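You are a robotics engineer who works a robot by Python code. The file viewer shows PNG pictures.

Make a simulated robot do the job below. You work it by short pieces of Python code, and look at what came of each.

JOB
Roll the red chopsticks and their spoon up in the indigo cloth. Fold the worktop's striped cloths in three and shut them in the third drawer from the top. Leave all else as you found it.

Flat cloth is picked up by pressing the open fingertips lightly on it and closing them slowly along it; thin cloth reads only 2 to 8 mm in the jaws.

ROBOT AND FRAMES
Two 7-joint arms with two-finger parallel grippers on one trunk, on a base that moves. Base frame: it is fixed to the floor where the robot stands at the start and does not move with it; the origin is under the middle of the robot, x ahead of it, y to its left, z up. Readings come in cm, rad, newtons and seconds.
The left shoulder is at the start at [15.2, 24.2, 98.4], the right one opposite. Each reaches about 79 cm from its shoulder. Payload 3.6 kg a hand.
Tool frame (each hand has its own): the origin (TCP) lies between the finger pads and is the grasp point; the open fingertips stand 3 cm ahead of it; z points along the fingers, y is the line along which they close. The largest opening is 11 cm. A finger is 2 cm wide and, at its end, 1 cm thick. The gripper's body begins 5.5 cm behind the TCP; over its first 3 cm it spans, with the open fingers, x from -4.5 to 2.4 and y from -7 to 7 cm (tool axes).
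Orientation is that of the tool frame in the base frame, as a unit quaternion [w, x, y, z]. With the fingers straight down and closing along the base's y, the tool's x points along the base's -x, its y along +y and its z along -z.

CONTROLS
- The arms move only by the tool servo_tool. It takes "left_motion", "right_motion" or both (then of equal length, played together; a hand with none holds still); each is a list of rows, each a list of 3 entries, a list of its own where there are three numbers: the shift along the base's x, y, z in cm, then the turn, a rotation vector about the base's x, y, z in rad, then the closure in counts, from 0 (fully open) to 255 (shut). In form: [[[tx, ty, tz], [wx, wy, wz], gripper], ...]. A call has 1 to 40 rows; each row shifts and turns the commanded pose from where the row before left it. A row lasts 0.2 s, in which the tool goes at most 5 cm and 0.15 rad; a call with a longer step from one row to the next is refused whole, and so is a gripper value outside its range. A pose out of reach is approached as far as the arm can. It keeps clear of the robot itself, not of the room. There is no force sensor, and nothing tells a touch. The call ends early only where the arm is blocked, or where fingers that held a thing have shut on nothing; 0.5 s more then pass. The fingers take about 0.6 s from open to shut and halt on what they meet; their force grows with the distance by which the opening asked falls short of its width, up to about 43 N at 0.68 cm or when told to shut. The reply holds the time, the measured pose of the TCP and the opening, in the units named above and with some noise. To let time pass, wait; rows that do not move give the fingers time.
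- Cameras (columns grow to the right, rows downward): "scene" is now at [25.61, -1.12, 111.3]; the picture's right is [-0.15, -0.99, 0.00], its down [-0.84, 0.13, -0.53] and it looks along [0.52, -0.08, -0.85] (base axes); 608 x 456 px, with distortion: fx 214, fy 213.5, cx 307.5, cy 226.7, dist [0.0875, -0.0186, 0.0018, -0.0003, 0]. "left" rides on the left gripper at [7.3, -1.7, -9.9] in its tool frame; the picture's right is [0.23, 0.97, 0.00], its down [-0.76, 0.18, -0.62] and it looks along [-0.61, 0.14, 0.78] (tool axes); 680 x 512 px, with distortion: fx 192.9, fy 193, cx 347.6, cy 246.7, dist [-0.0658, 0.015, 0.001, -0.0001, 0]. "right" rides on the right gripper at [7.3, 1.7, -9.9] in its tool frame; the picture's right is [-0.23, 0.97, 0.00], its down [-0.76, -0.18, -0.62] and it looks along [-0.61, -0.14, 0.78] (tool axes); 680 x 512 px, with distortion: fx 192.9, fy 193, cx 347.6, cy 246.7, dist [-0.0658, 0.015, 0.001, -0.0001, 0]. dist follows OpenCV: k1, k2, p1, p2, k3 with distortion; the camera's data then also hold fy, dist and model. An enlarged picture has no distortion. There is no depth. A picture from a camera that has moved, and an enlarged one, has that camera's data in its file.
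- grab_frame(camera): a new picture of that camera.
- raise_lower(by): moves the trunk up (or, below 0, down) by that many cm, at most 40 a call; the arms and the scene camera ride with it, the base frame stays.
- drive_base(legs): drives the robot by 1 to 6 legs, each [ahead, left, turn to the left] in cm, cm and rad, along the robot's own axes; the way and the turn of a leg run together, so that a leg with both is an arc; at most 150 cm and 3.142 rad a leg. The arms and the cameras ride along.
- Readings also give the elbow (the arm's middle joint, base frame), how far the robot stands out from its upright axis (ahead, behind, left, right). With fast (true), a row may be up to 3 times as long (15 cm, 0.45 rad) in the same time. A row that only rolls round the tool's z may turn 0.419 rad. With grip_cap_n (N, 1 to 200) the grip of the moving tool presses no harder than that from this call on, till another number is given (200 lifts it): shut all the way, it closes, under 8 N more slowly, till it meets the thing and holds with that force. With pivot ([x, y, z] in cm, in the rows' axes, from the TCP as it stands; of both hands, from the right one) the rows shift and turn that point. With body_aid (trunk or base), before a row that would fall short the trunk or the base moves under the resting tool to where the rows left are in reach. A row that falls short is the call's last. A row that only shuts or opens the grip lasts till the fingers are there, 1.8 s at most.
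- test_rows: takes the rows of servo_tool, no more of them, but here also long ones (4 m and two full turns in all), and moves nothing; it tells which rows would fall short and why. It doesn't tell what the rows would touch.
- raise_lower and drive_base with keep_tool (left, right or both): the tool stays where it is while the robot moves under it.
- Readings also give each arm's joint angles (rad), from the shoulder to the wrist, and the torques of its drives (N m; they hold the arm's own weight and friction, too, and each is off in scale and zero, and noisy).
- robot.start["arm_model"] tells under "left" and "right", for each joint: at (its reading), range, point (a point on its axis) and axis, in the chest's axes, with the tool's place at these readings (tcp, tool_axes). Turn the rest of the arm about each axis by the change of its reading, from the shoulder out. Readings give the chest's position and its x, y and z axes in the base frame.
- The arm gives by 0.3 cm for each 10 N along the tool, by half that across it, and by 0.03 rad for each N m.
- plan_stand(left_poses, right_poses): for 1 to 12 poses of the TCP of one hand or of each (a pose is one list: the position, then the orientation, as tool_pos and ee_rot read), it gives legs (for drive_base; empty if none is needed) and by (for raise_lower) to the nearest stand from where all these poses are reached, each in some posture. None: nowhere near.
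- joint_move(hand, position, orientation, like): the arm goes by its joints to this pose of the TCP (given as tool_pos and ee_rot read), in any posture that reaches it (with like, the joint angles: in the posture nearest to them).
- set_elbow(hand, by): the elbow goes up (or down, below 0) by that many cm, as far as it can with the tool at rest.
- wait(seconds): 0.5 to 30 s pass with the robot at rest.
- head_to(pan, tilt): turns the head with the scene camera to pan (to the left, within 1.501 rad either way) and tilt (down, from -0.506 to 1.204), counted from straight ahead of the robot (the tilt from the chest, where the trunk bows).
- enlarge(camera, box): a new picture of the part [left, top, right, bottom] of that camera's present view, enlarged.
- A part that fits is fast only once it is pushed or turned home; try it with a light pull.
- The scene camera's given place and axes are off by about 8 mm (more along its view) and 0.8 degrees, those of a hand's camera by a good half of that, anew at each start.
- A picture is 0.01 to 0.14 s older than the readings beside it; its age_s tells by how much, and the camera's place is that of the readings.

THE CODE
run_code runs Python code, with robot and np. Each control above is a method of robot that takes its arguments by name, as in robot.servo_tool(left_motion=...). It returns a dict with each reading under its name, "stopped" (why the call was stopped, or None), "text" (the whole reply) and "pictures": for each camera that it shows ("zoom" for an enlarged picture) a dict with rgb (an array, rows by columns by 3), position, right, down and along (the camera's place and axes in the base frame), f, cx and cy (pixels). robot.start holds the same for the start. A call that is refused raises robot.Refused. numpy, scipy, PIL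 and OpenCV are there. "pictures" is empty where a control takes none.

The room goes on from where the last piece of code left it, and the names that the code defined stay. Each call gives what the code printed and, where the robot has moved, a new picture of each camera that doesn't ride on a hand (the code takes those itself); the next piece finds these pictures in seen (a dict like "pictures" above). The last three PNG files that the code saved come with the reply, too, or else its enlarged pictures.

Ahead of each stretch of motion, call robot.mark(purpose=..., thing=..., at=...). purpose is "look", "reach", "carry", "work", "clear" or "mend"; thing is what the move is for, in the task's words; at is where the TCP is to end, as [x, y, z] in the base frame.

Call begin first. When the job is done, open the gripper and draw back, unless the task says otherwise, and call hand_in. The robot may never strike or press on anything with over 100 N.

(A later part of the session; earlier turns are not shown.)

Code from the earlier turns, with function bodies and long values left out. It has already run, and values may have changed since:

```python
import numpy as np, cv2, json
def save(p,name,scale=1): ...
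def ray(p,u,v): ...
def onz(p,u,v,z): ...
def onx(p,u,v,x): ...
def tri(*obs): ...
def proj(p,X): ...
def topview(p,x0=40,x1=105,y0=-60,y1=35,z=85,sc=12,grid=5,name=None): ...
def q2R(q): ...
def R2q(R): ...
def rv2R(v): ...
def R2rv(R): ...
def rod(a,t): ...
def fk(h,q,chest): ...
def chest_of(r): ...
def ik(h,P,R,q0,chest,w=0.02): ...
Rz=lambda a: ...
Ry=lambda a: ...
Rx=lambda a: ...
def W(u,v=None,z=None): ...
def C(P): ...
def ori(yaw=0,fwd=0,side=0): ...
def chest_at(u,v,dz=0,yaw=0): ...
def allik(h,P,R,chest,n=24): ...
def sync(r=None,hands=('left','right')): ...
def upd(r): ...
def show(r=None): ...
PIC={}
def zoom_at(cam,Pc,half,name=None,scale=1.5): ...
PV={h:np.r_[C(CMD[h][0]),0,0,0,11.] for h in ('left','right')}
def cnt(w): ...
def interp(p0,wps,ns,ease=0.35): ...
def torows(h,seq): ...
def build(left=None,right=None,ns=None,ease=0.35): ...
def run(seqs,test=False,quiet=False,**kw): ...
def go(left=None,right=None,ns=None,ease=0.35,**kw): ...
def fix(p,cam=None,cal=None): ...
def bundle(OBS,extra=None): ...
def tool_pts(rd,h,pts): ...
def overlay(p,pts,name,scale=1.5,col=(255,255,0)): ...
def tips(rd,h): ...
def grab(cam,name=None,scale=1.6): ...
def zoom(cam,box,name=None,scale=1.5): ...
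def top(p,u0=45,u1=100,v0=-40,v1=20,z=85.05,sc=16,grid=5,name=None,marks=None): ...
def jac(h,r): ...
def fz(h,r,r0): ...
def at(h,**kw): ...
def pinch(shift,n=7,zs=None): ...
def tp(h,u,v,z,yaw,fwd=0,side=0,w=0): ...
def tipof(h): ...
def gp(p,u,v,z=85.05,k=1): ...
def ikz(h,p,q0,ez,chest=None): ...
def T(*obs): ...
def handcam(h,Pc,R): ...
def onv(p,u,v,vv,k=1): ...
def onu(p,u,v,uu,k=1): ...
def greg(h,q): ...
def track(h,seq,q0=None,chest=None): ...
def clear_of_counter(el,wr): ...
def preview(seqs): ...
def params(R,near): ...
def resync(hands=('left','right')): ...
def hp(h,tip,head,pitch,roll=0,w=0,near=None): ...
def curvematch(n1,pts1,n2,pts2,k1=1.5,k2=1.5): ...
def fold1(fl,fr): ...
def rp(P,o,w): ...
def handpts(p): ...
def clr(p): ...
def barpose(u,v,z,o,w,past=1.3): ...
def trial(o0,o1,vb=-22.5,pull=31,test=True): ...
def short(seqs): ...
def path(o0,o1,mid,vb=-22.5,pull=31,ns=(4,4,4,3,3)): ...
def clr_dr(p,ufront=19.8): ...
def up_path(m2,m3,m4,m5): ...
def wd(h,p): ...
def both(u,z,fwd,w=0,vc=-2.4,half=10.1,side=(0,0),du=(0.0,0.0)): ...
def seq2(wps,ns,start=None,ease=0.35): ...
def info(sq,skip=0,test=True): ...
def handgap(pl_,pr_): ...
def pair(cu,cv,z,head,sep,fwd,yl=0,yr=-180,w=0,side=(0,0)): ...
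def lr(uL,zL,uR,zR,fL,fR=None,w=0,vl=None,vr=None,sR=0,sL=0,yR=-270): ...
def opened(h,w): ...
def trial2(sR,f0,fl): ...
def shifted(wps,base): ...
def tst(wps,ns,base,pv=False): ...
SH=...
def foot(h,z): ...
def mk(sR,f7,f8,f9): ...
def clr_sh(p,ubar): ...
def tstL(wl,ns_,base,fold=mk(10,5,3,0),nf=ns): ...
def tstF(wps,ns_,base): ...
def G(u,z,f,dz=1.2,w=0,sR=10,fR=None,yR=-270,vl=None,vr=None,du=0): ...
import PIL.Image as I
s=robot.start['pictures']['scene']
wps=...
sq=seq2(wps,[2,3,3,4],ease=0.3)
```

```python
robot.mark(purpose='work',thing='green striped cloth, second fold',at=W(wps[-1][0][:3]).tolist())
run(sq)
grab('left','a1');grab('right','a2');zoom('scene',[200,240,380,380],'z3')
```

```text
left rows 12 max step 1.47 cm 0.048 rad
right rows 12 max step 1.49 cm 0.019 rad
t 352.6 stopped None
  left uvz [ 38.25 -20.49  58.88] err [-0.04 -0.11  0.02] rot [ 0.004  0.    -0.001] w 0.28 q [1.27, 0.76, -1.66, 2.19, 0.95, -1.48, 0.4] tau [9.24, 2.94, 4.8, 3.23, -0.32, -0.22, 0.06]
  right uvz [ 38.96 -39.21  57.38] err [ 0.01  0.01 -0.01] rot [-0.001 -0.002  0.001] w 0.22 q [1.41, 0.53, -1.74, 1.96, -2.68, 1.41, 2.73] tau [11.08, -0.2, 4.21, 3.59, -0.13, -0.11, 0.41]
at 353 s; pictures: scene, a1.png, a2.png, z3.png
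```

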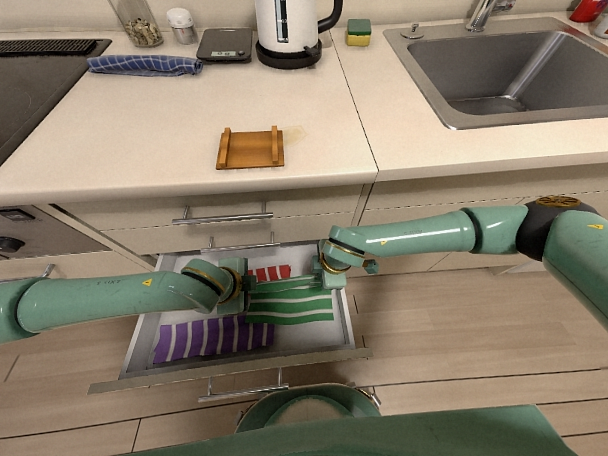

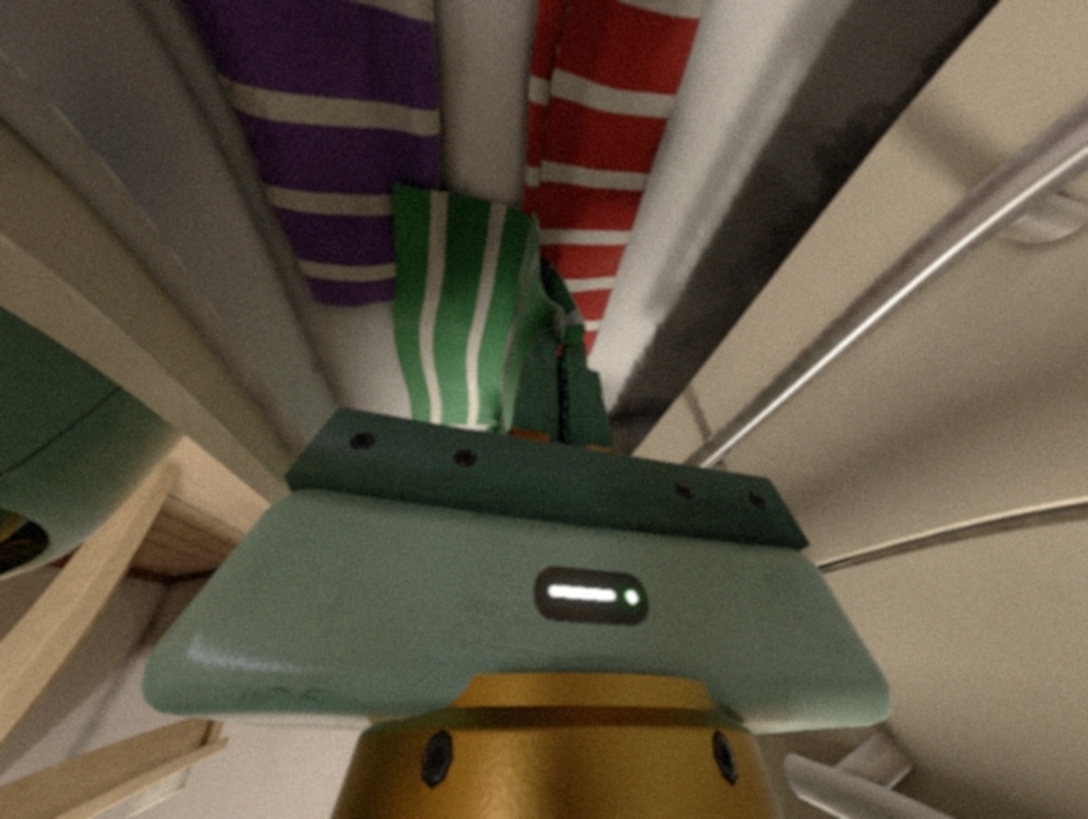

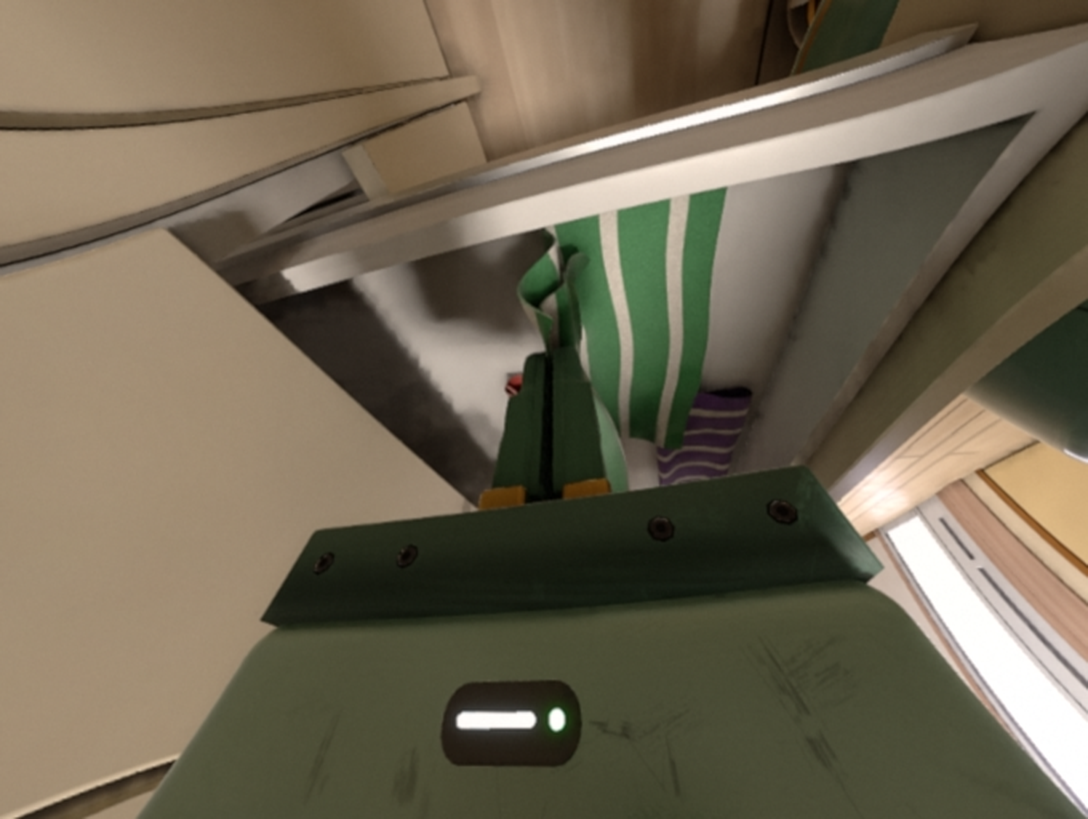

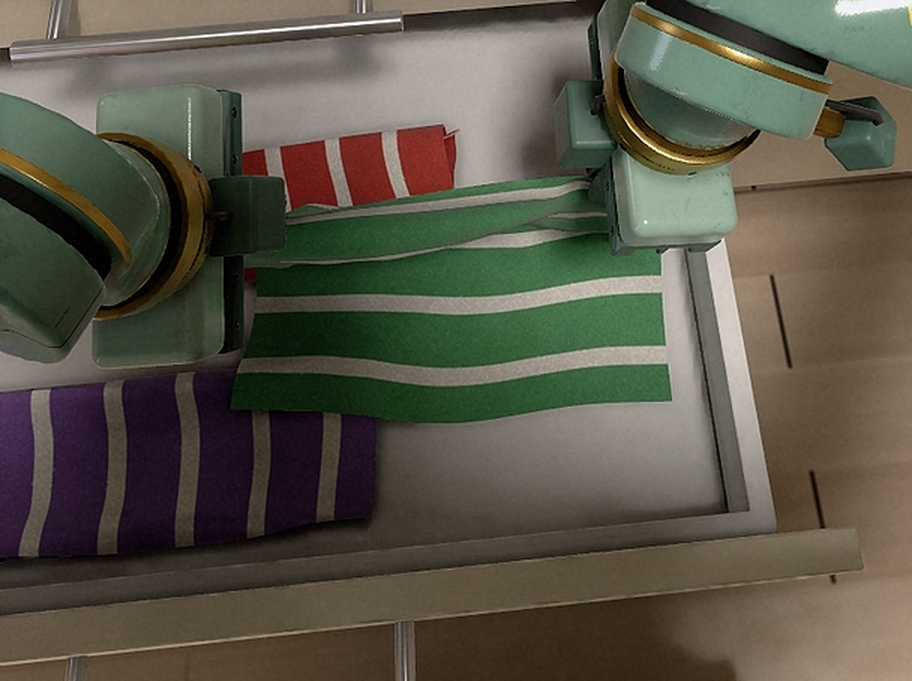

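```python
p=PIC['z3']
print('hem',[gp(p,x,y,z,1.5).tolist() for x,y,z in[(231,408,46.5),(330,412,46.4),(440,422,45.4),(560,408,45.3),(671,401,45.3)]])
print('L corner',T(('z3',231,408,1.5),('a1',393,184,1.6)))
print('right cam hem',[gp(PIC['a2'],x,y,45.3,1.6).tolist() for x,y in[(726,190),(712,280),(705,360)]])
print('flap L',T(('z3',254,267,1.5),('a1',534,214,1.6)))
print('flap R',[gp(PIC['a2'],583,252,z,1.6).tolist() for z in(47,48)])
print('flap hem',[gp(p,x,y,48,1.5).tolist() for x,y in[(254,267),(400,252),(520,224),(600,208)]])
print(tipof('left'),tipof('right'))
```

```text
hem [[31.26, -17.31, 46.5], [30.58, -22.82, 46.4], [29.67, -28.85, 45.4], [29.81, -35.69, 45.3], [29.62, -42.04, 45.3]]
L corner (array([ 31.4 , -17.33,  46.34]), [0.12, 0.12])
right cam hem [[29.05, -41.57, 45.3], [29.17, -35.96, 45.3], [28.8, -28.24, 45.3]]
flap L (array([ 39.38, -18.05,  45.97]), [0.18, 0.18])
flap R [[37.41, -40.4, 47.0], [37.35, -40.86, 48.0]]
flap hem [[38.59, -18.55, 48.0], [38.71, -27.06, 48.0], [39.75, -34.23, 48.0], [40.29, -39.1, 48.0]]
[ 39.2 -20.9  55.7] [ 39.2 -38.7  54.8]
at 353 s; pictures: none, as the robot has not moved
```

```python
def H(uL,zL,fL,uR,zR,fR,w=0,vl=-20.6,vr=-38.3): return lr(uL,zL,uR,zR,fL,fR,w,vl=vl,vr=vr,sL=-10,sR=10)
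wps=[H(38.8,53.4,18,38.0,53.0,5),H(36.3,52.5,16,35.1,52.0,4),H(33.9,50.7,13,32.5,50.1,3),H(32.6,48.6,10,31.0,47.7,2),H(32.3,47.5,9,30.7,46.4,2)]
sq=seq2(wps,[2,2,2,2,2],ease=0.4)
ok=info(sq)
if ok:
    robot.mark(purpose='work',thing='green striped cloth, second fold',at=W(wps[-1][0][:3]).tolist())
    run(sq)
    grab('left','a1');grab('right','a2');zoom('scene',[200,250,380,390],'z3')
```

```text
left clr [ 2.3  5.4  3.2 11.2  6.1  2.4] wd 33.2 step 1.5 0.029
right clr [1.5 3.9 0.7 6.4 4.4 0.7] wd 37.5 step 1.6 0.011
left q_end [ 1.11  0.73 -1.75  2.06  0.84 -1.31  0.36] elbow_end [26. 10. 79.] min clear 14.9 j5 range 0.84 0.91 j7 0.36 0.41 err 0.00 0.000
right q_end [ 1.21  0.49 -1.87  1.9  -2.86  1.29  2.9 ] elbow_end [ 31. -69.  78.] min clear 10.4 j5 range -2.86 -2.69 j7 2.74 2.90 err 0.00 0.000
every row is in reach
left rows 10 max step 1.47 cm 0.029 rad
right rows 10 max step 1.63 cm 0.011 rad
t 355.3 stopped None
  left uvz [ 31.8  -20.15  50.74] err [-0.04 -0.07 -0.03] rot [ 0.002 -0.003  0.   ] w 0.28 q [1.09, 0.73, -1.73, 2.06, 0.84, -1.32, 0.36] tau [7.79, 2.37, 3.67, 3.73, -0.24, 0.12, -0.01]
  right uvz [ 30.55 -38.7   49.28] err [-0.05  0.12  0.28] rot [ 0.007 -0.006  0.001] w 0.22 q [1.23, 0.48, -1.89, 1.91, -2.87, 1.28, 2.93] tau [7.77, 0.99, 1.8, 3.14, 0.12, 0.0, 0.39]
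at 355 s; pictures: scene, a1.png, a2.png, z3.png
```

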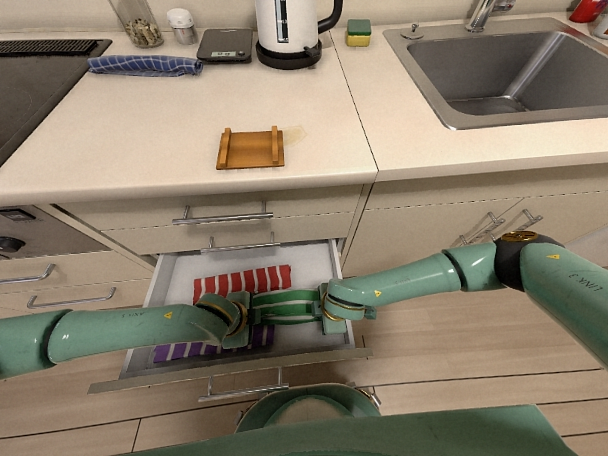

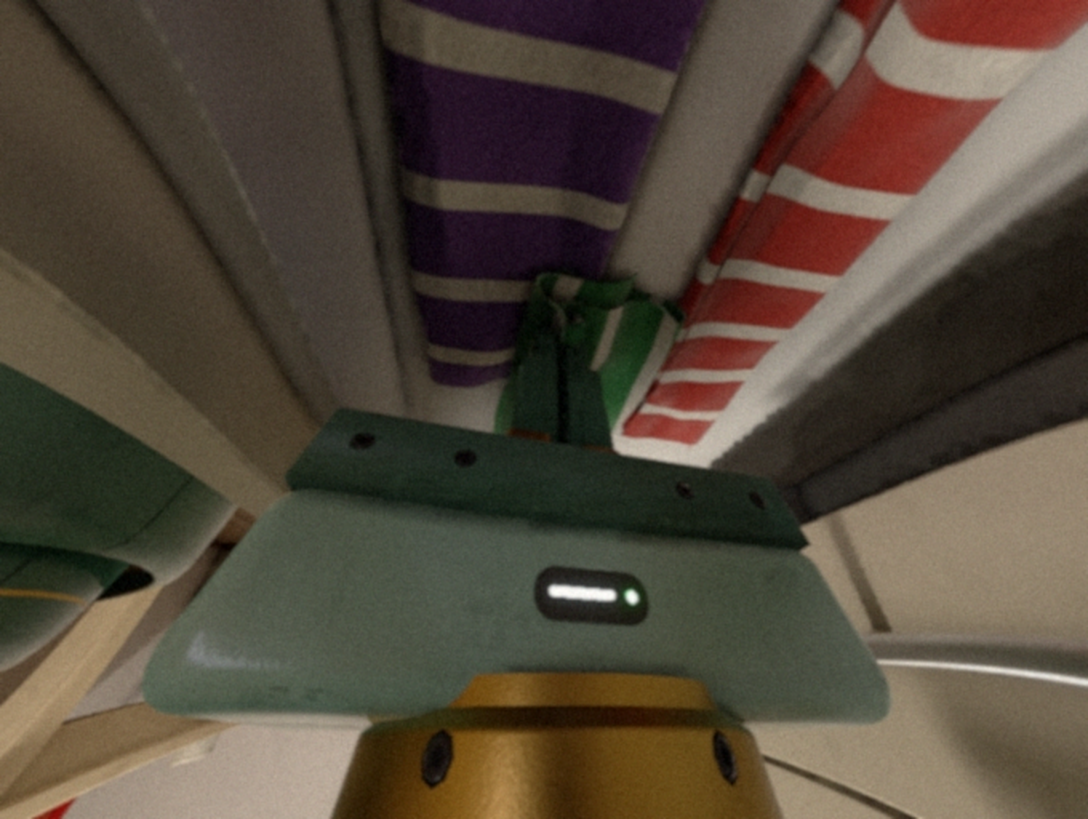

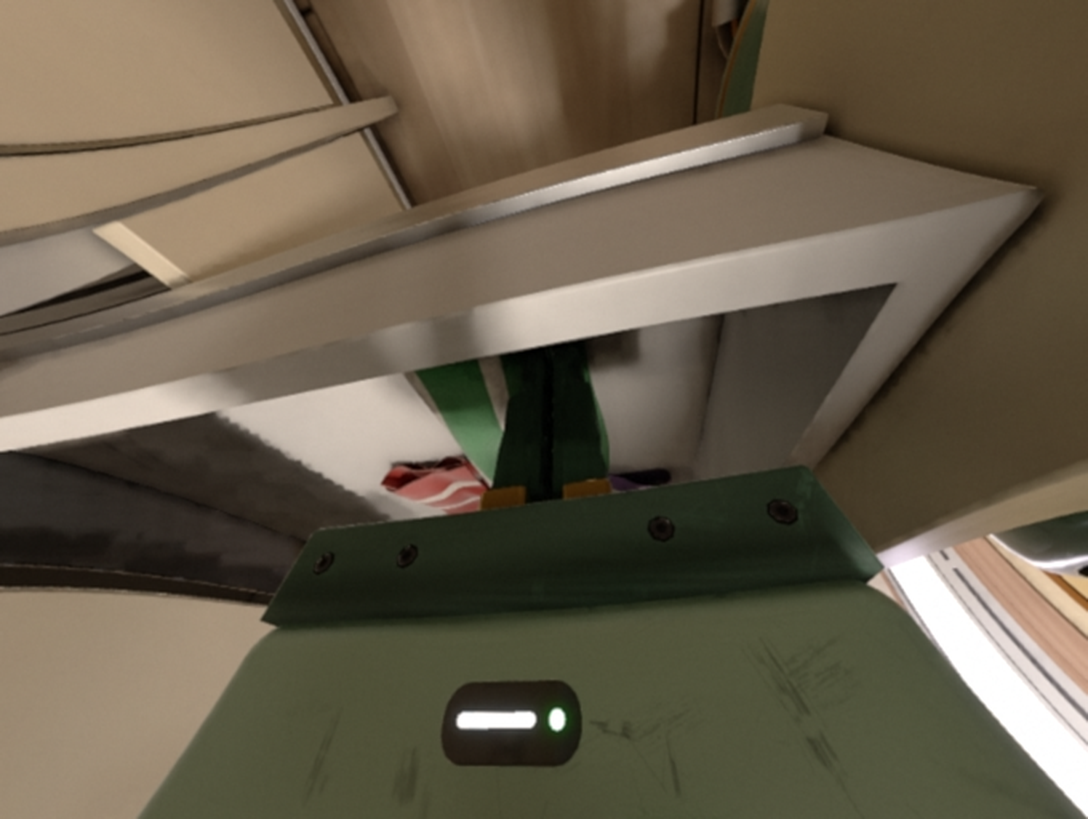

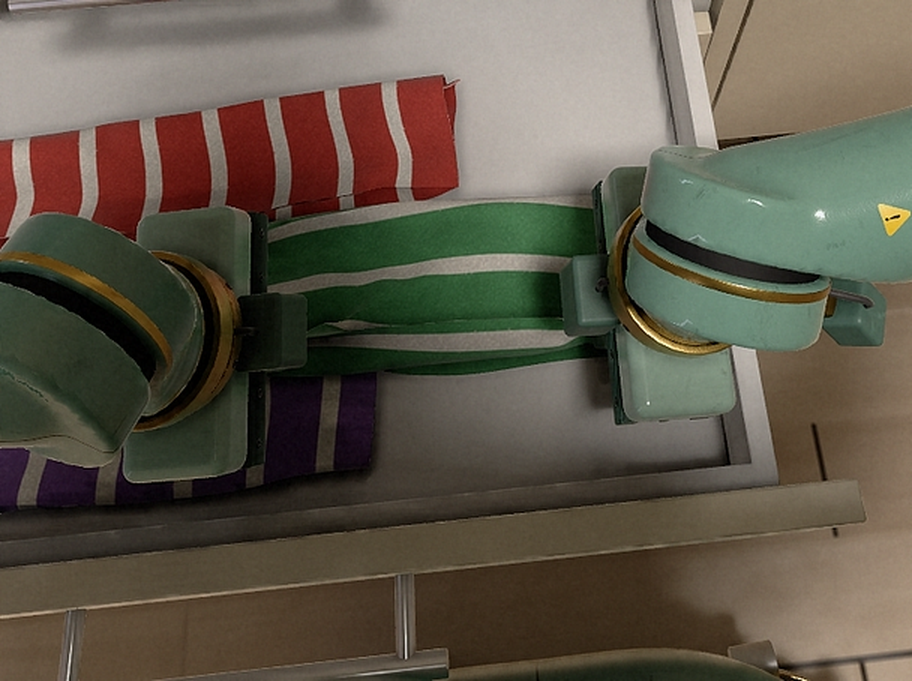

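```python
zoom('left',[295,155,445,275],'z1');zoom('right',[250,195,410,325],'z2');zoom('scene',[235,275,345,345],'z4')
```

```text
at 355 s; pictures: z1.png, z2.png, z4.png
```

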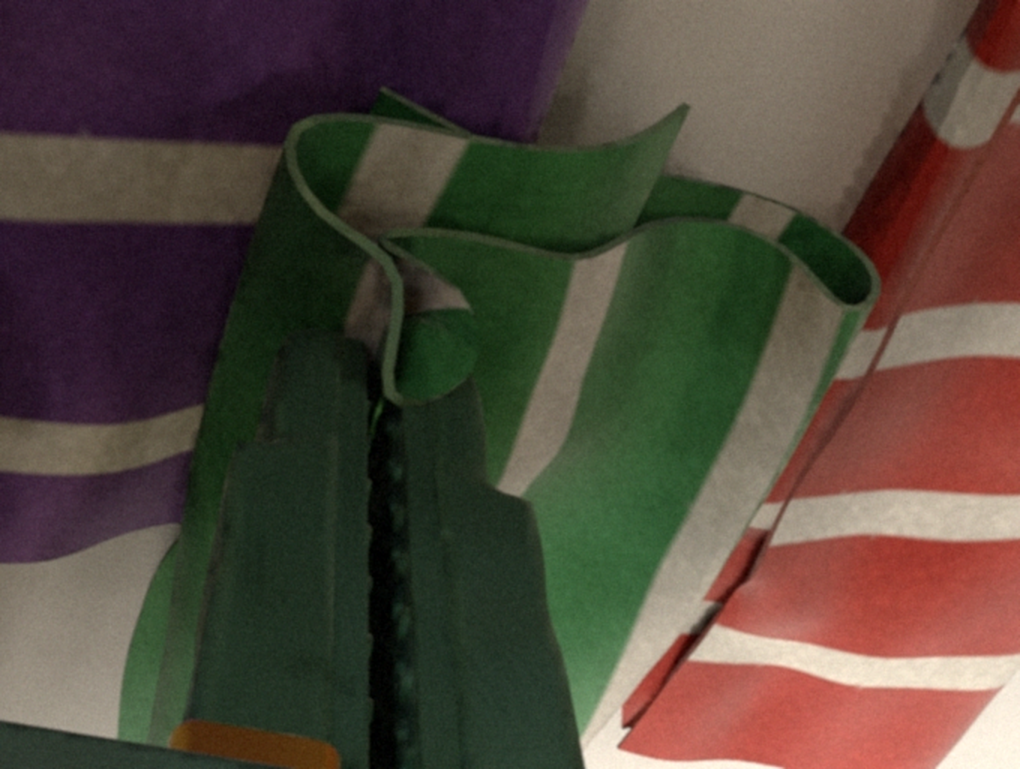

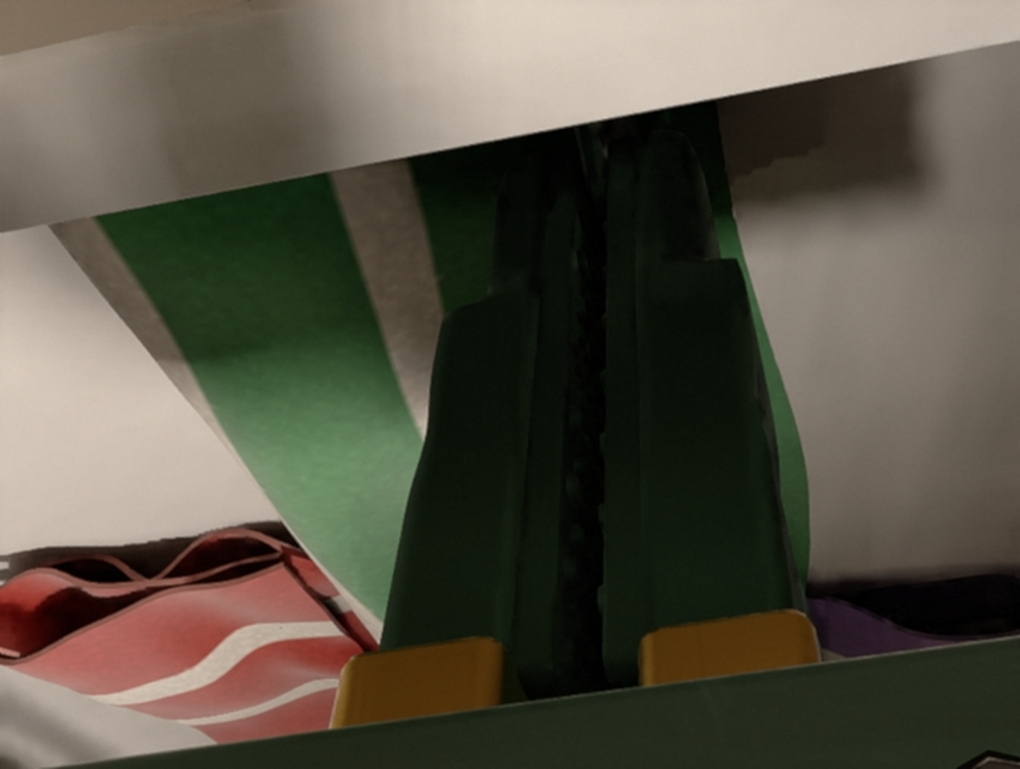

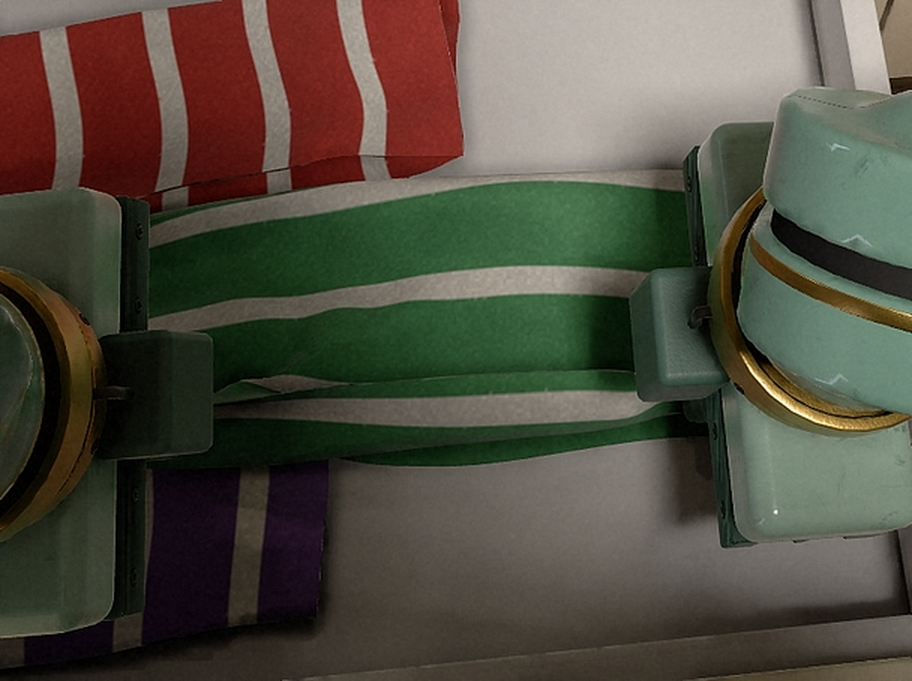

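```python
p=PIC['z1']
for n_,x,y,z in[('lower hem',385,90,46.4),('near loop',287,150,47.0),('flap low',330,116,46.7),('flap mid',560,150,46.2),('flap hem',686,104,46.8),('far crease',878,285,46.2),('upper',700,220,46.5),('upper near',400,237,47.2),('ridge',405,402,48.8)]:
    print(n_,gp(p,x,y,z,1.5),gp(p,x,y,z+.7,1.5))
p=PIC['z4']
for n_,pts,z in[('far',[(150,213),(300,185),(420,177),(550,170),(680,170)],46),('ridge',[(215,400),(350,383),(480,372),(630,372)],48),('loop',[(215,468),(330,458),(450,440),(600,420),(690,405)],46.7),('hem',[(330,460),(430,465),(550,453),(700,437)],45.4)]:
    print(n_,[gp(p,x,y,z,1.5)[:2].tolist() for x,y in pts])
```

```text
lower hem [ 31.59 -16.97  46.4 ] [ 31.41 -16.64  47.1 ]
near loop [ 30.54 -17.52  47.  ] [ 30.42 -17.14  47.7 ]
flap low [ 30.99 -17.21  46.7 ] [ 30.84 -16.86  47.4 ]
flap mid [ 33.89 -17.42  46.2 ] [ 33.59 -17.07  46.9 ]
flap hem [ 34.86 -16.35  46.8 ] [ 34.49 -16.05  47.5 ]
far crease [ 39.01 -18.57  46.2 ] [ 38.43 -18.16  46.9 ]
upper [ 35.86 -17.86  46.5 ] [ 35.44 -17.48  47.2 ]
upper near [ 31.98 -18.25  47.2 ] [ 31.77 -17.82  47.9 ]
ridge [ 32.1  -19.33  48.8 ] [ 31.84 -18.76  49.5 ]
far [[38.87, -19.0], [39.41, -24.43], [39.31, -28.82], [39.15, -33.59], [38.72, -38.36]]
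ridge [[31.87, -21.88], [32.01, -26.38], [31.97, -30.75], [31.52, -35.78]]
loop [[29.97, -21.7], [29.94, -25.53], [30.15, -29.56], [30.32, -34.65], [30.53, -37.75]]
hem [[30.08, -25.37], [29.62, -28.77], [29.64, -32.87], [29.69, -38.05]]
at 355 s; pictures: none, as the robot has not moved
```

```python
wps=[H(33.2,50.8,12,31.9,50.2,3),H(36.2,53.8,16,35.4,53.6,4),H(39.6,54.0,19,39.2,54.0,5),H(39.7,52.2,19,39.2,52.3,5)]
sq=seq2(wps,[2,2,3,2],ease=0.4)
ok=info(sq)
print([clr_dr(p_)[2] for p_ in sq['left']],[clr_dr(p_)[4] for p_ in sq['right']])
if ok:
    robot.mark(purpose='mend',thing='green striped cloth, its inner flap',at=W(wps[-1][0][:3]).tolist())
    run(sq)
    zoom('left',[230,110,410,260],'z1');zoom('right',[290,130,470,290],'z2');zoom('scene',[220,255,360,350],'z4')
```

```text
left clr [ 2.7  5.5  2.  11.3  5.7  3.8] wd 32.1 step 2.2 0.036
right clr [2.1 3.5 0.2 5.9 3.9 2.4] wd 36.6 step 2.6 0.010
left q_end [ 1.2   0.74 -1.67  2.08  0.82 -1.36  0.34] elbow_end [27. 10. 81.] min clear 14.7 j5 range 0.82 0.89 j7 0.34 0.42 err 0.00 0.000
right q_end [ 1.41  0.5  -1.8   1.88 -2.66  1.31  2.77] elbow_end [ 34. -69.  83.] min clear 10.0 j5 range -2.85 -2.65 j7 2.77 2.92 err 0.00 0.000
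every row is in reach
[np.float64(8.0), np.float64(7.4), np.float64(6.3), np.float64(5.3), np.float64(4.3), np.float64(3.4), np.float64(3.1), np.float64(2.5), np.float64(2.0)] [np.float64(11.6), np.float64(10.9), np.float64(9.4), np.float64(7.6), np.float64(6.0), np.float64(4.5), np.float64(3.9), np.float64(3.9), np.float64(3.9)]
left rows 9 max step 2.22 cm 0.036 rad
right rows 9 max step 2.61 cm 0.010 rad
t 357.5 stopped None
  left uvz [ 38.77 -20.17  55.34] err [ 0.04 -0.09 -0.  ] rot [-0.003  0.001 -0.004] w 0.28 q [1.18, 0.74, -1.65, 2.09, 0.83, -1.37, 0.33] tau [8.98, 3.36, 4.26, 3.74, -0.35, -0.03, -0.07]
  right uvz [ 38.97 -38.79  54.83] err [ 0.03  0.03 -0.06] rot [ 0.002 -0.003  0.001] w 0.22 q [1.41, 0.5, -1.8, 1.89, -2.67, 1.32, 2.78] tau [11.01, -0.47, 4.44, 3.91, -0.1, -0.27, 0.41]
at 358 s; pictures: scene, z1.png, z2.png, z4.png
```

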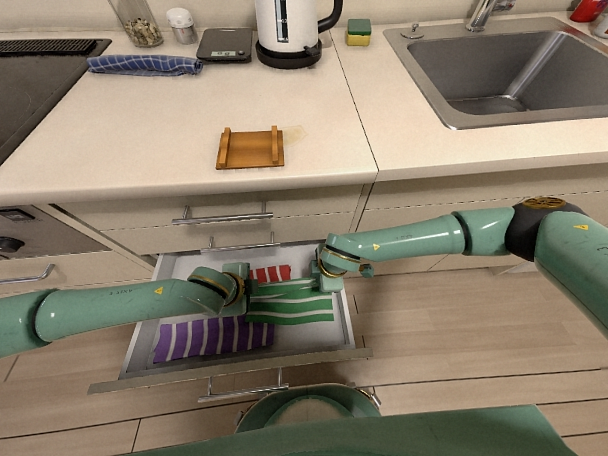

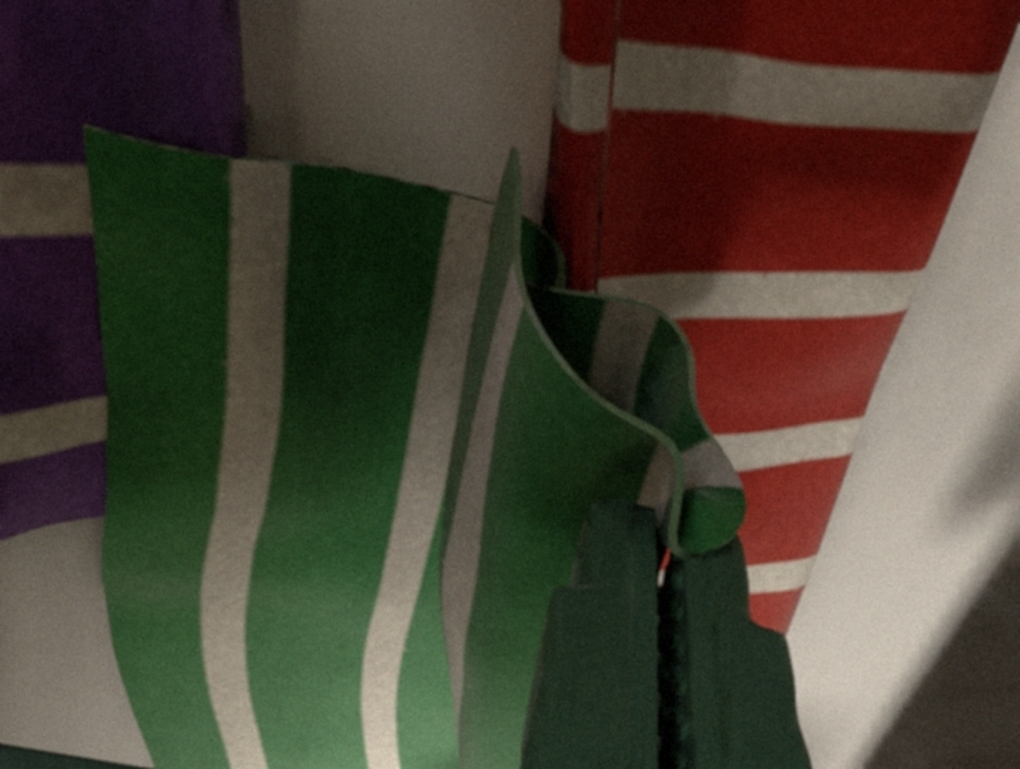

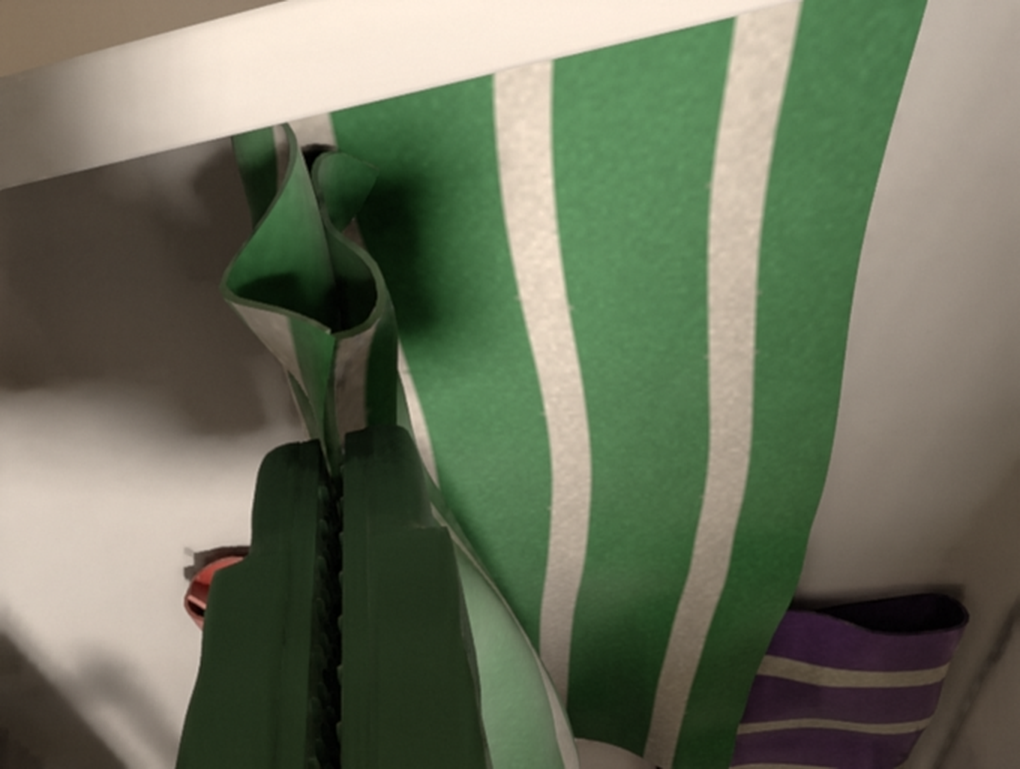

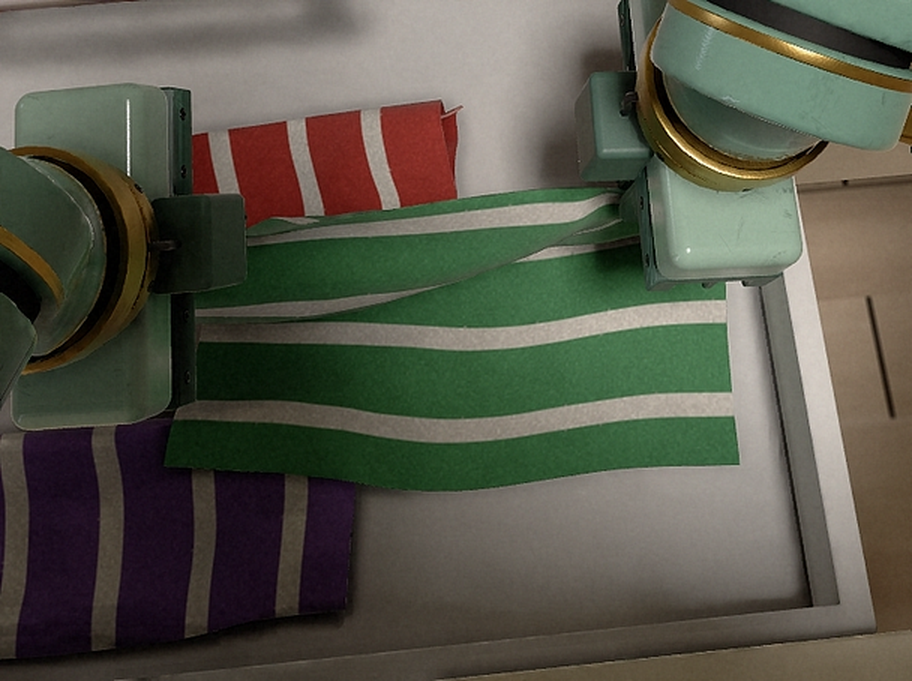

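```python
p=PIC['z4']
print('flap hem',[gp(p,x,y,45.7,1.5)[:2].tolist() for x,y in[(200,323),(300,320),(400,299),(480,275),(560,245),(620,232)]])
print('lower hem',[gp(p,x,y,z,1.5)[:2].tolist() for x,y,z in[(165,466,46.4),(300,476,46.4),(430,491,45.4),(600,472,45.3),(738,464,45.3)]])
for z in(45.7,46.5,47.2): print('flap L',gp(PIC['z1'],514,148,z,1.5),gp(PIC['z1'],443,560,z,1.5),'flap R',gp(PIC['z2'],375,175,z,1.5),gp(PIC['z2'],320,155,z,1.5))
```

```text
flap hem [[37.55, -18.34], [37.28, -22.91], [37.83, -27.5], [38.6, -31.25], [39.67, -35.09], [40.04, -37.98]]
lower hem [[31.43, -17.3], [30.51, -23.1], [29.57, -28.56], [29.69, -35.99], [29.48, -42.04]]
flap L [ 38.12 -17.07  45.7 ] [ 37.51 -26.32  45.7 ] flap R [ 38.47 -40.21  45.7 ] [ 39.41 -40.81  45.7 ]
flap L [ 37.93 -16.79  46.5 ] [ 37.35 -25.61  46.5 ] flap R [ 38.36 -40.59  46.5 ] [ 39.26 -41.16  46.5 ]
flap L [ 37.76 -16.54  47.2 ] [ 37.21 -24.99  47.2 ] flap R [ 38.27 -40.92  47.2 ] [ 39.13 -41.47  47.2 ]
at 358 s; pictures: none, as the robot has not moved
```

```python
wps=[H(37.4,51.8,17,36.9,51.5,4),H(35.2,50.6,14,34.4,50.0,3),H(33.4,49.0,11,32.2,48.2,2),H(32.0,47.6,9,30.7,46.7,1)]
sq=seq2(wps,[2,2,2,3],ease=0.4)
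ok=info(sq)
if ok:
    robot.mark(purpose='work',thing='green striped cloth, second fold',at=W(wps[-1][0][:3]).tolist())
    run(sq)
    zoom('left',[295,155,445,275],'z1');zoom('scene',[235,275,345,345],'z4')
```

```text
left clr [ 2.1  7.3  2.8 12.4  6.5  2.5] wd 34.1 step 1.3 0.029
right clr [1.8 4.4 1.2 7.6 4.8 1.1] wd 38.8 step 1.5 0.010
left q_end [ 1.08  0.74 -1.71  2.07  0.84 -1.33  0.35] elbow_end [25. 10. 79.] min clear 15.3 j5 range 0.83 0.84 j7 0.35 0.37 err 0.00 0.000
right q_end [ 1.23  0.48 -1.88  1.9  -2.83  1.28  2.9 ] elbow_end [ 31. -69.  79.] min clear 10.8 j5 range -2.83 -2.68 j7 2.79 2.90 err 0.00 0.000
every row is in reach
left rows 9 max step 1.28 cm 0.029 rad
right rows 9 max step 1.52 cm 0.010 rad
t 360.0 stopped None
  left uvz [ 31.52 -20.17  50.82] err [-0.02 -0.09 -0.05] rot [-0.002 -0.001 -0.003] w 0.28 q [1.08, 0.74, -1.72, 2.07, 0.83, -1.33, 0.35] tau [7.64, 2.54, 3.79, 3.76, -0.13, -0.08, -0.03]
  right uvz [ 30.59 -38.8   49.4 ] err [-0.06  0.02  0.1 ] rot [ 0.005 -0.006  0.001] w 0.22 q [1.23, 0.49, -1.88, 1.91, -2.84, 1.29, 2.91] tau [7.79, 0.37, 2.1, 4.0, 0.3, -0.02, 0.38]
at 360 s; pictures: scene, z1.png, z4.png
```

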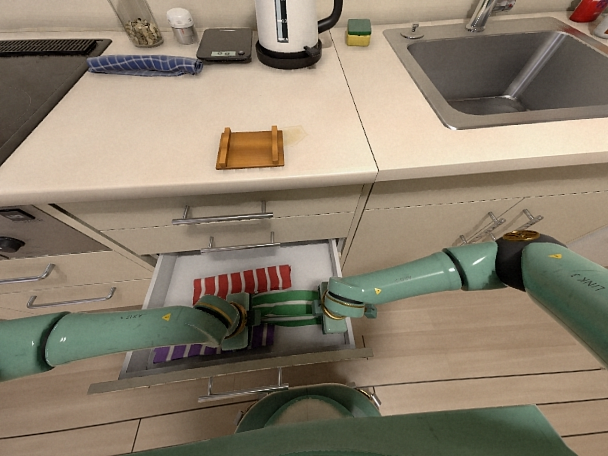

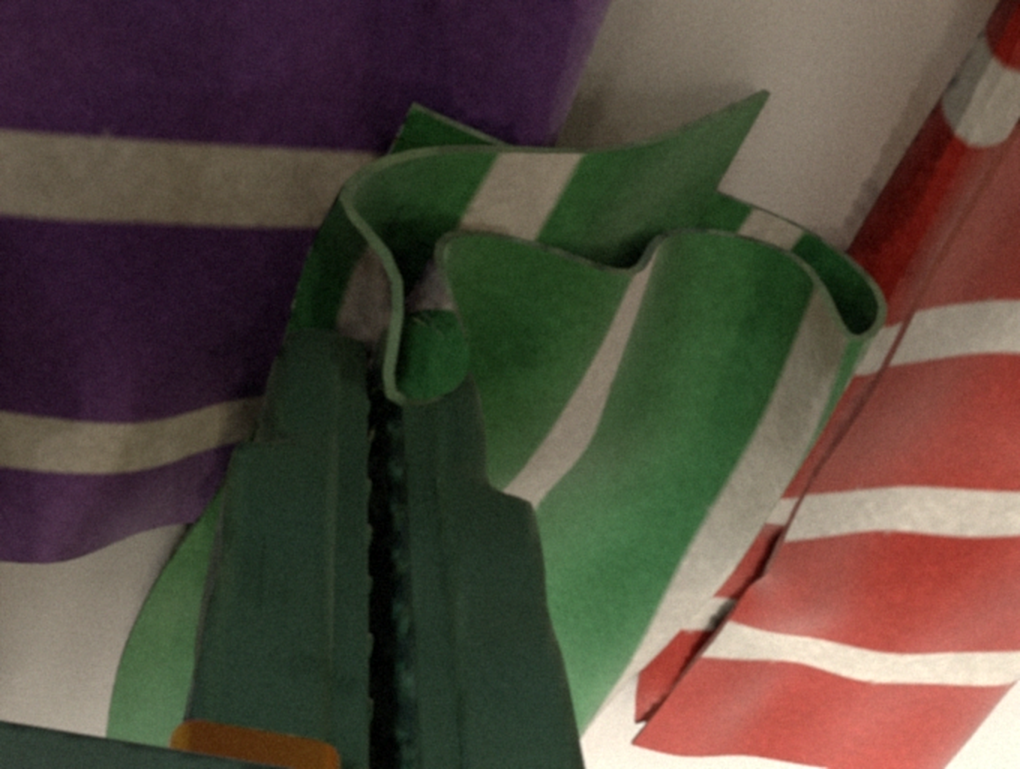

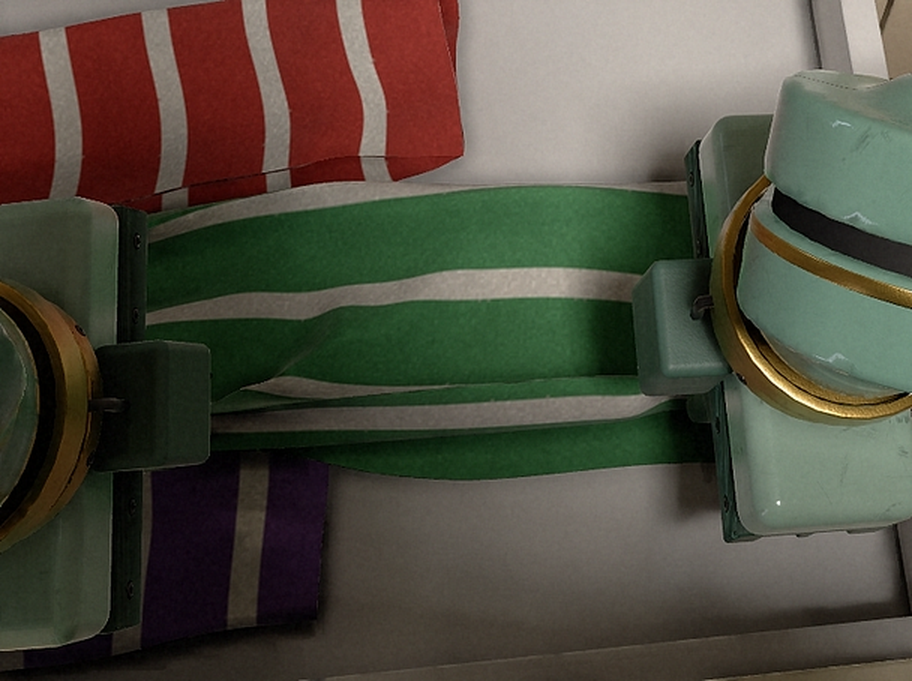

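```python
wps=[H(31.2,47.7,7,29.9,46.9,-2,w=2.2),H(30.3,48.5,6,29.1,47.8,-3,w=2.6),H(29.8,50.5,6,28.8,50.0,-3,w=2.6),H(30.3,55.5,8,29.8,55.5,-3,w=2.6)]
sq=seq2(wps,[4,3,2,3],ease=0.4)
ok=info(sq)
print([clr_dr(p_)[0] for p_ in sq['left']],[clr_dr(p_)[0] for p_ in sq['right']])
if ok:
    robot.mark(purpose='clear',thing='green striped cloth',at=W(wps[-1][0][:3]).tolist())
    run(sq)
    zoom('left',[265,125,445,265],'z1');zoom('right',[265,135,445,295],'z2');zoom('scene',[220,260,360,350],'z4')
```

```text
left clr [ 1.2 10.9  8.7 15.4 11.8  2.5] wd 28.6 step 2.0 0.016
right clr [ 1.   9.1  8.2 11.4 11.8  1.1] wd 33.7 step 2.2 0.016
left q_end [ 1.19  0.8  -1.69  2.34  1.04 -1.58  0.51] elbow_end [26. 12. 82.] min clear 18.7 j5 range 0.84 1.04 j7 0.35 0.51 err 0.00 0.000
right q_end [ 1.39  0.53 -1.83  2.15 -2.68  1.47  2.89] elbow_end [ 34. -70.  83.] min clear 13.6 j5 range -2.81 -2.68 j7 2.87 2.90 err 0.00 0.000
every row is in reach
[np.float64(2.0), np.float64(1.9), np.float64(1.8), np.float64(1.6), np.float64(1.4), np.float64(1.2), np.float64(1.2), np.float64(1.7), np.float64(2.8), np.float64(4.5), np.float64(5.3), np.float64(6.0)] [np.float64(1.8), np.float64(1.7), np.float64(1.6), np.float64(1.5), np.float64(1.3), np.float64(1.0), np.float64(1.0), np.float64(1.6), np.float64(2.8), np.float64(3.7), np.float64(4.5), np.float64(5.4)]
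left rows 12 max step 1.99 cm 0.016 rad
right rows 12 max step 2.23 cm 0.016 rad
t 363.0 stopped None
  left uvz [ 29.88 -20.14  58.79] err [-0.01 -0.06  0.01] rot [-0.     0.001 -0.002] w 2.56 q [1.2, 0.8, -1.7, 2.34, 1.04, -1.58, 0.52] tau [7.76, 2.73, 3.77, 3.89, -0.16, 0.13, -0.08]
  right uvz [ 29.92 -38.86  58.08] err [-0.03 -0.03 -0.02] rot [ 0.001 -0.006  0.001] w 2.54 q [1.39, 0.54, -1.83, 2.16, -2.7, 1.48, 2.89] tau [9.12, -0.86, 3.93, 4.09, 0.15, -0.43, 0.35]
at 363 s; pictures: scene, z1.png, z2.png, z4.png
```

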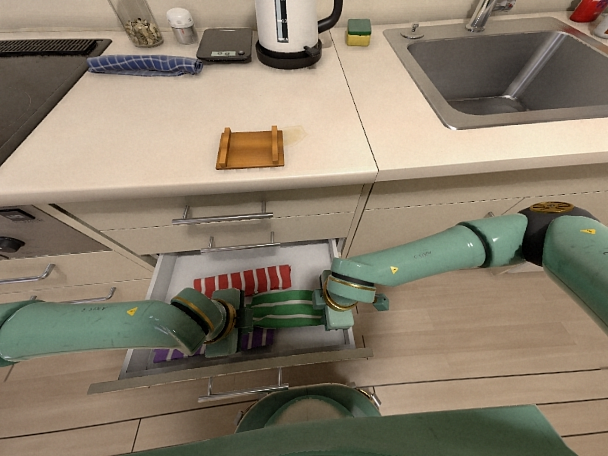

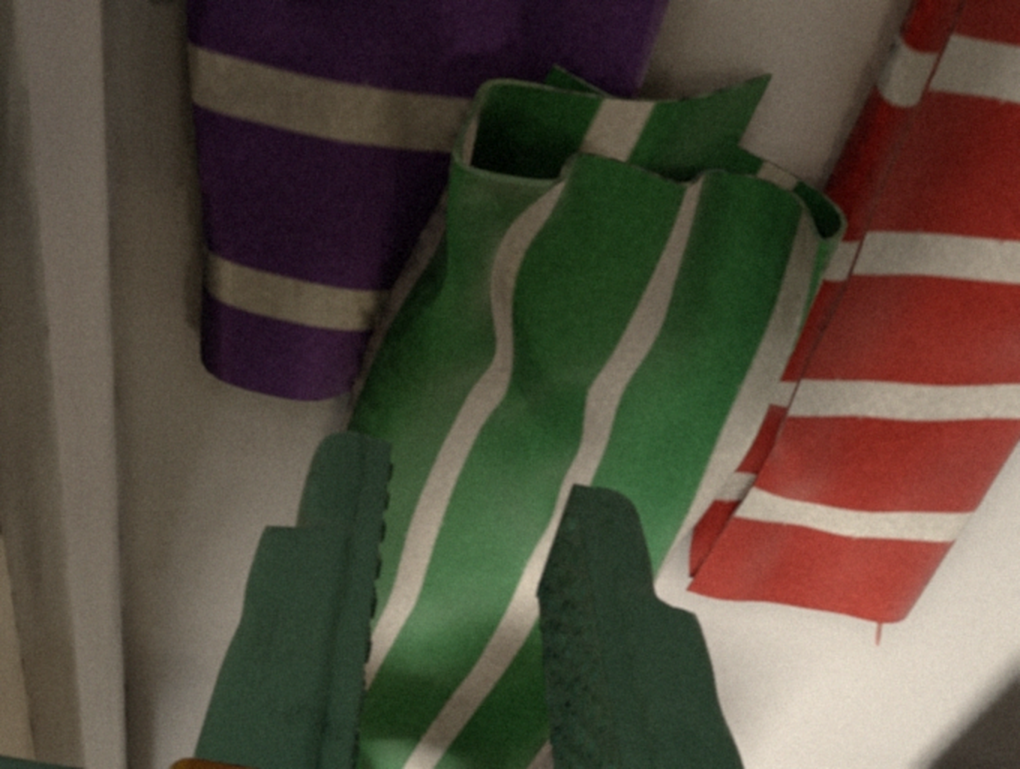

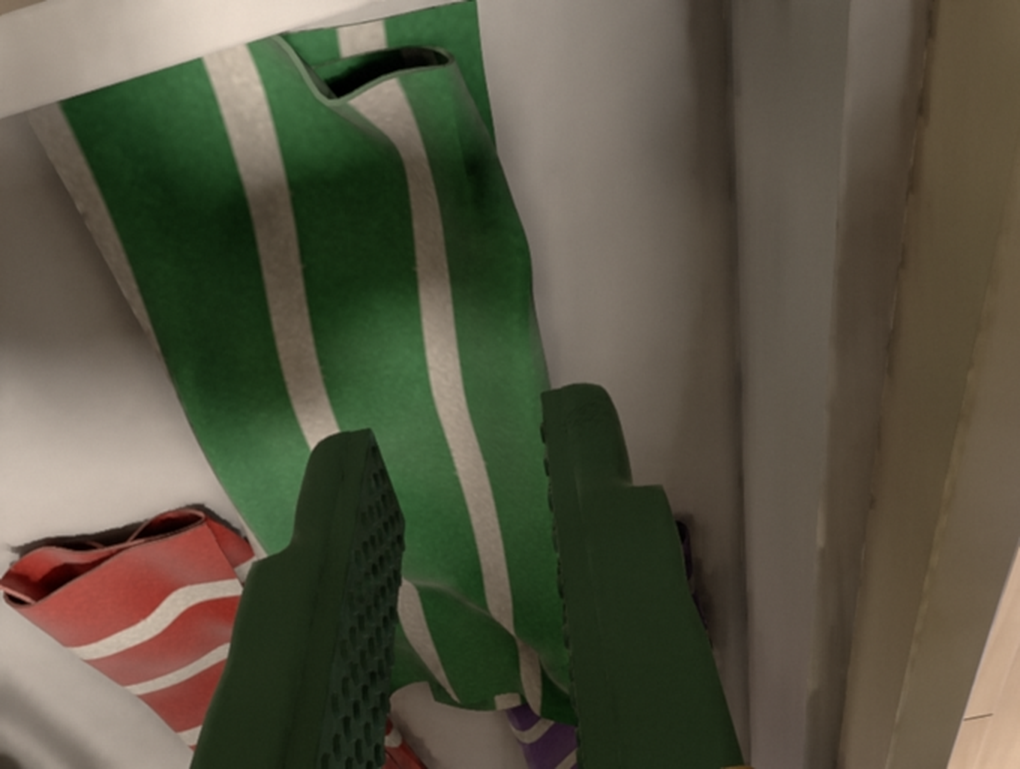

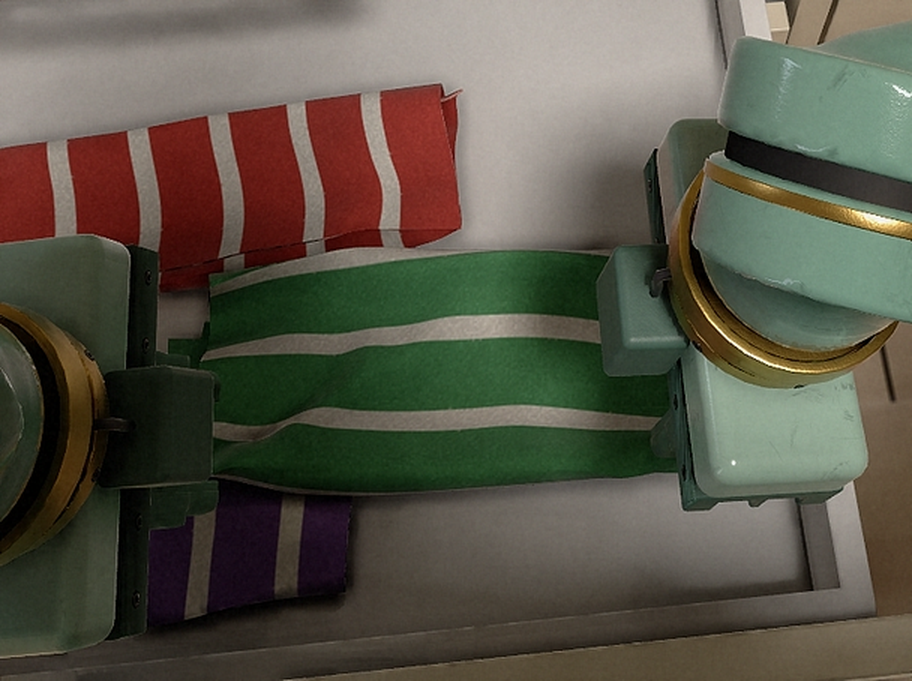

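```python
robot.mark(purpose='clear',thing='green striped cloth',at=W(PV['left'][:3]+[0,0,6]).tolist())
r=upd(robot.raise_lower(by=6))
resync(); show()
ch=chest_of(r)
for h in('left','right'): SH[h]=C(fk(h,np.array(r[h+'_joint angles']),ch)[2][1])
print(SH,tipof('left'),tipof('right'),r['stands out'],r['chest axes'],r['trunk travel left (down, up)'])
grab('left','a1');grab('right','a2');zoom('scene',[120,220,400,420],'z4')
```

```text
t 364.3 stopped None
  left uvz [ 29.91 -20.17  64.69] err [0. 0. 0.] rot [0. 0. 0.] w 2.56 q [0.96, 0.79, -1.47, 2.27, 1.1, -1.63, 0.37] tau [8.12, 3.32, 4.1, 4.42, -0.09, 0.03, 0.06]
  right uvz [ 30.01 -38.87  63.99] err [0. 0. 0.] rot [0. 0. 0.] w 2.54 q [0.98, 0.55, -1.41, 2.08, -2.86, 1.76, 2.48] tau [9.05, 0.0, 3.35, 5.15, 0.12, -0.25, 0.41]
{'left': array([  6.87544645,  -8.72861286, 104.69654936]), 'right': array([  7.24388588, -57.06957569, 104.69474335])} [ 30.32822811 -20.6874047   61.41523097] [ 29.87074369 -38.34099811  61.39044537] [42.0, 32.0, 51.0, 44.0] [[0.9422, 0.1613, -0.2937], [-0.1688, 0.9857, 0.0], [0.2895, 0.0496, 0.9559]] [-16.6, 59.7]
at 364 s; pictures: scene, a1.png, a2.png, z4.png
```

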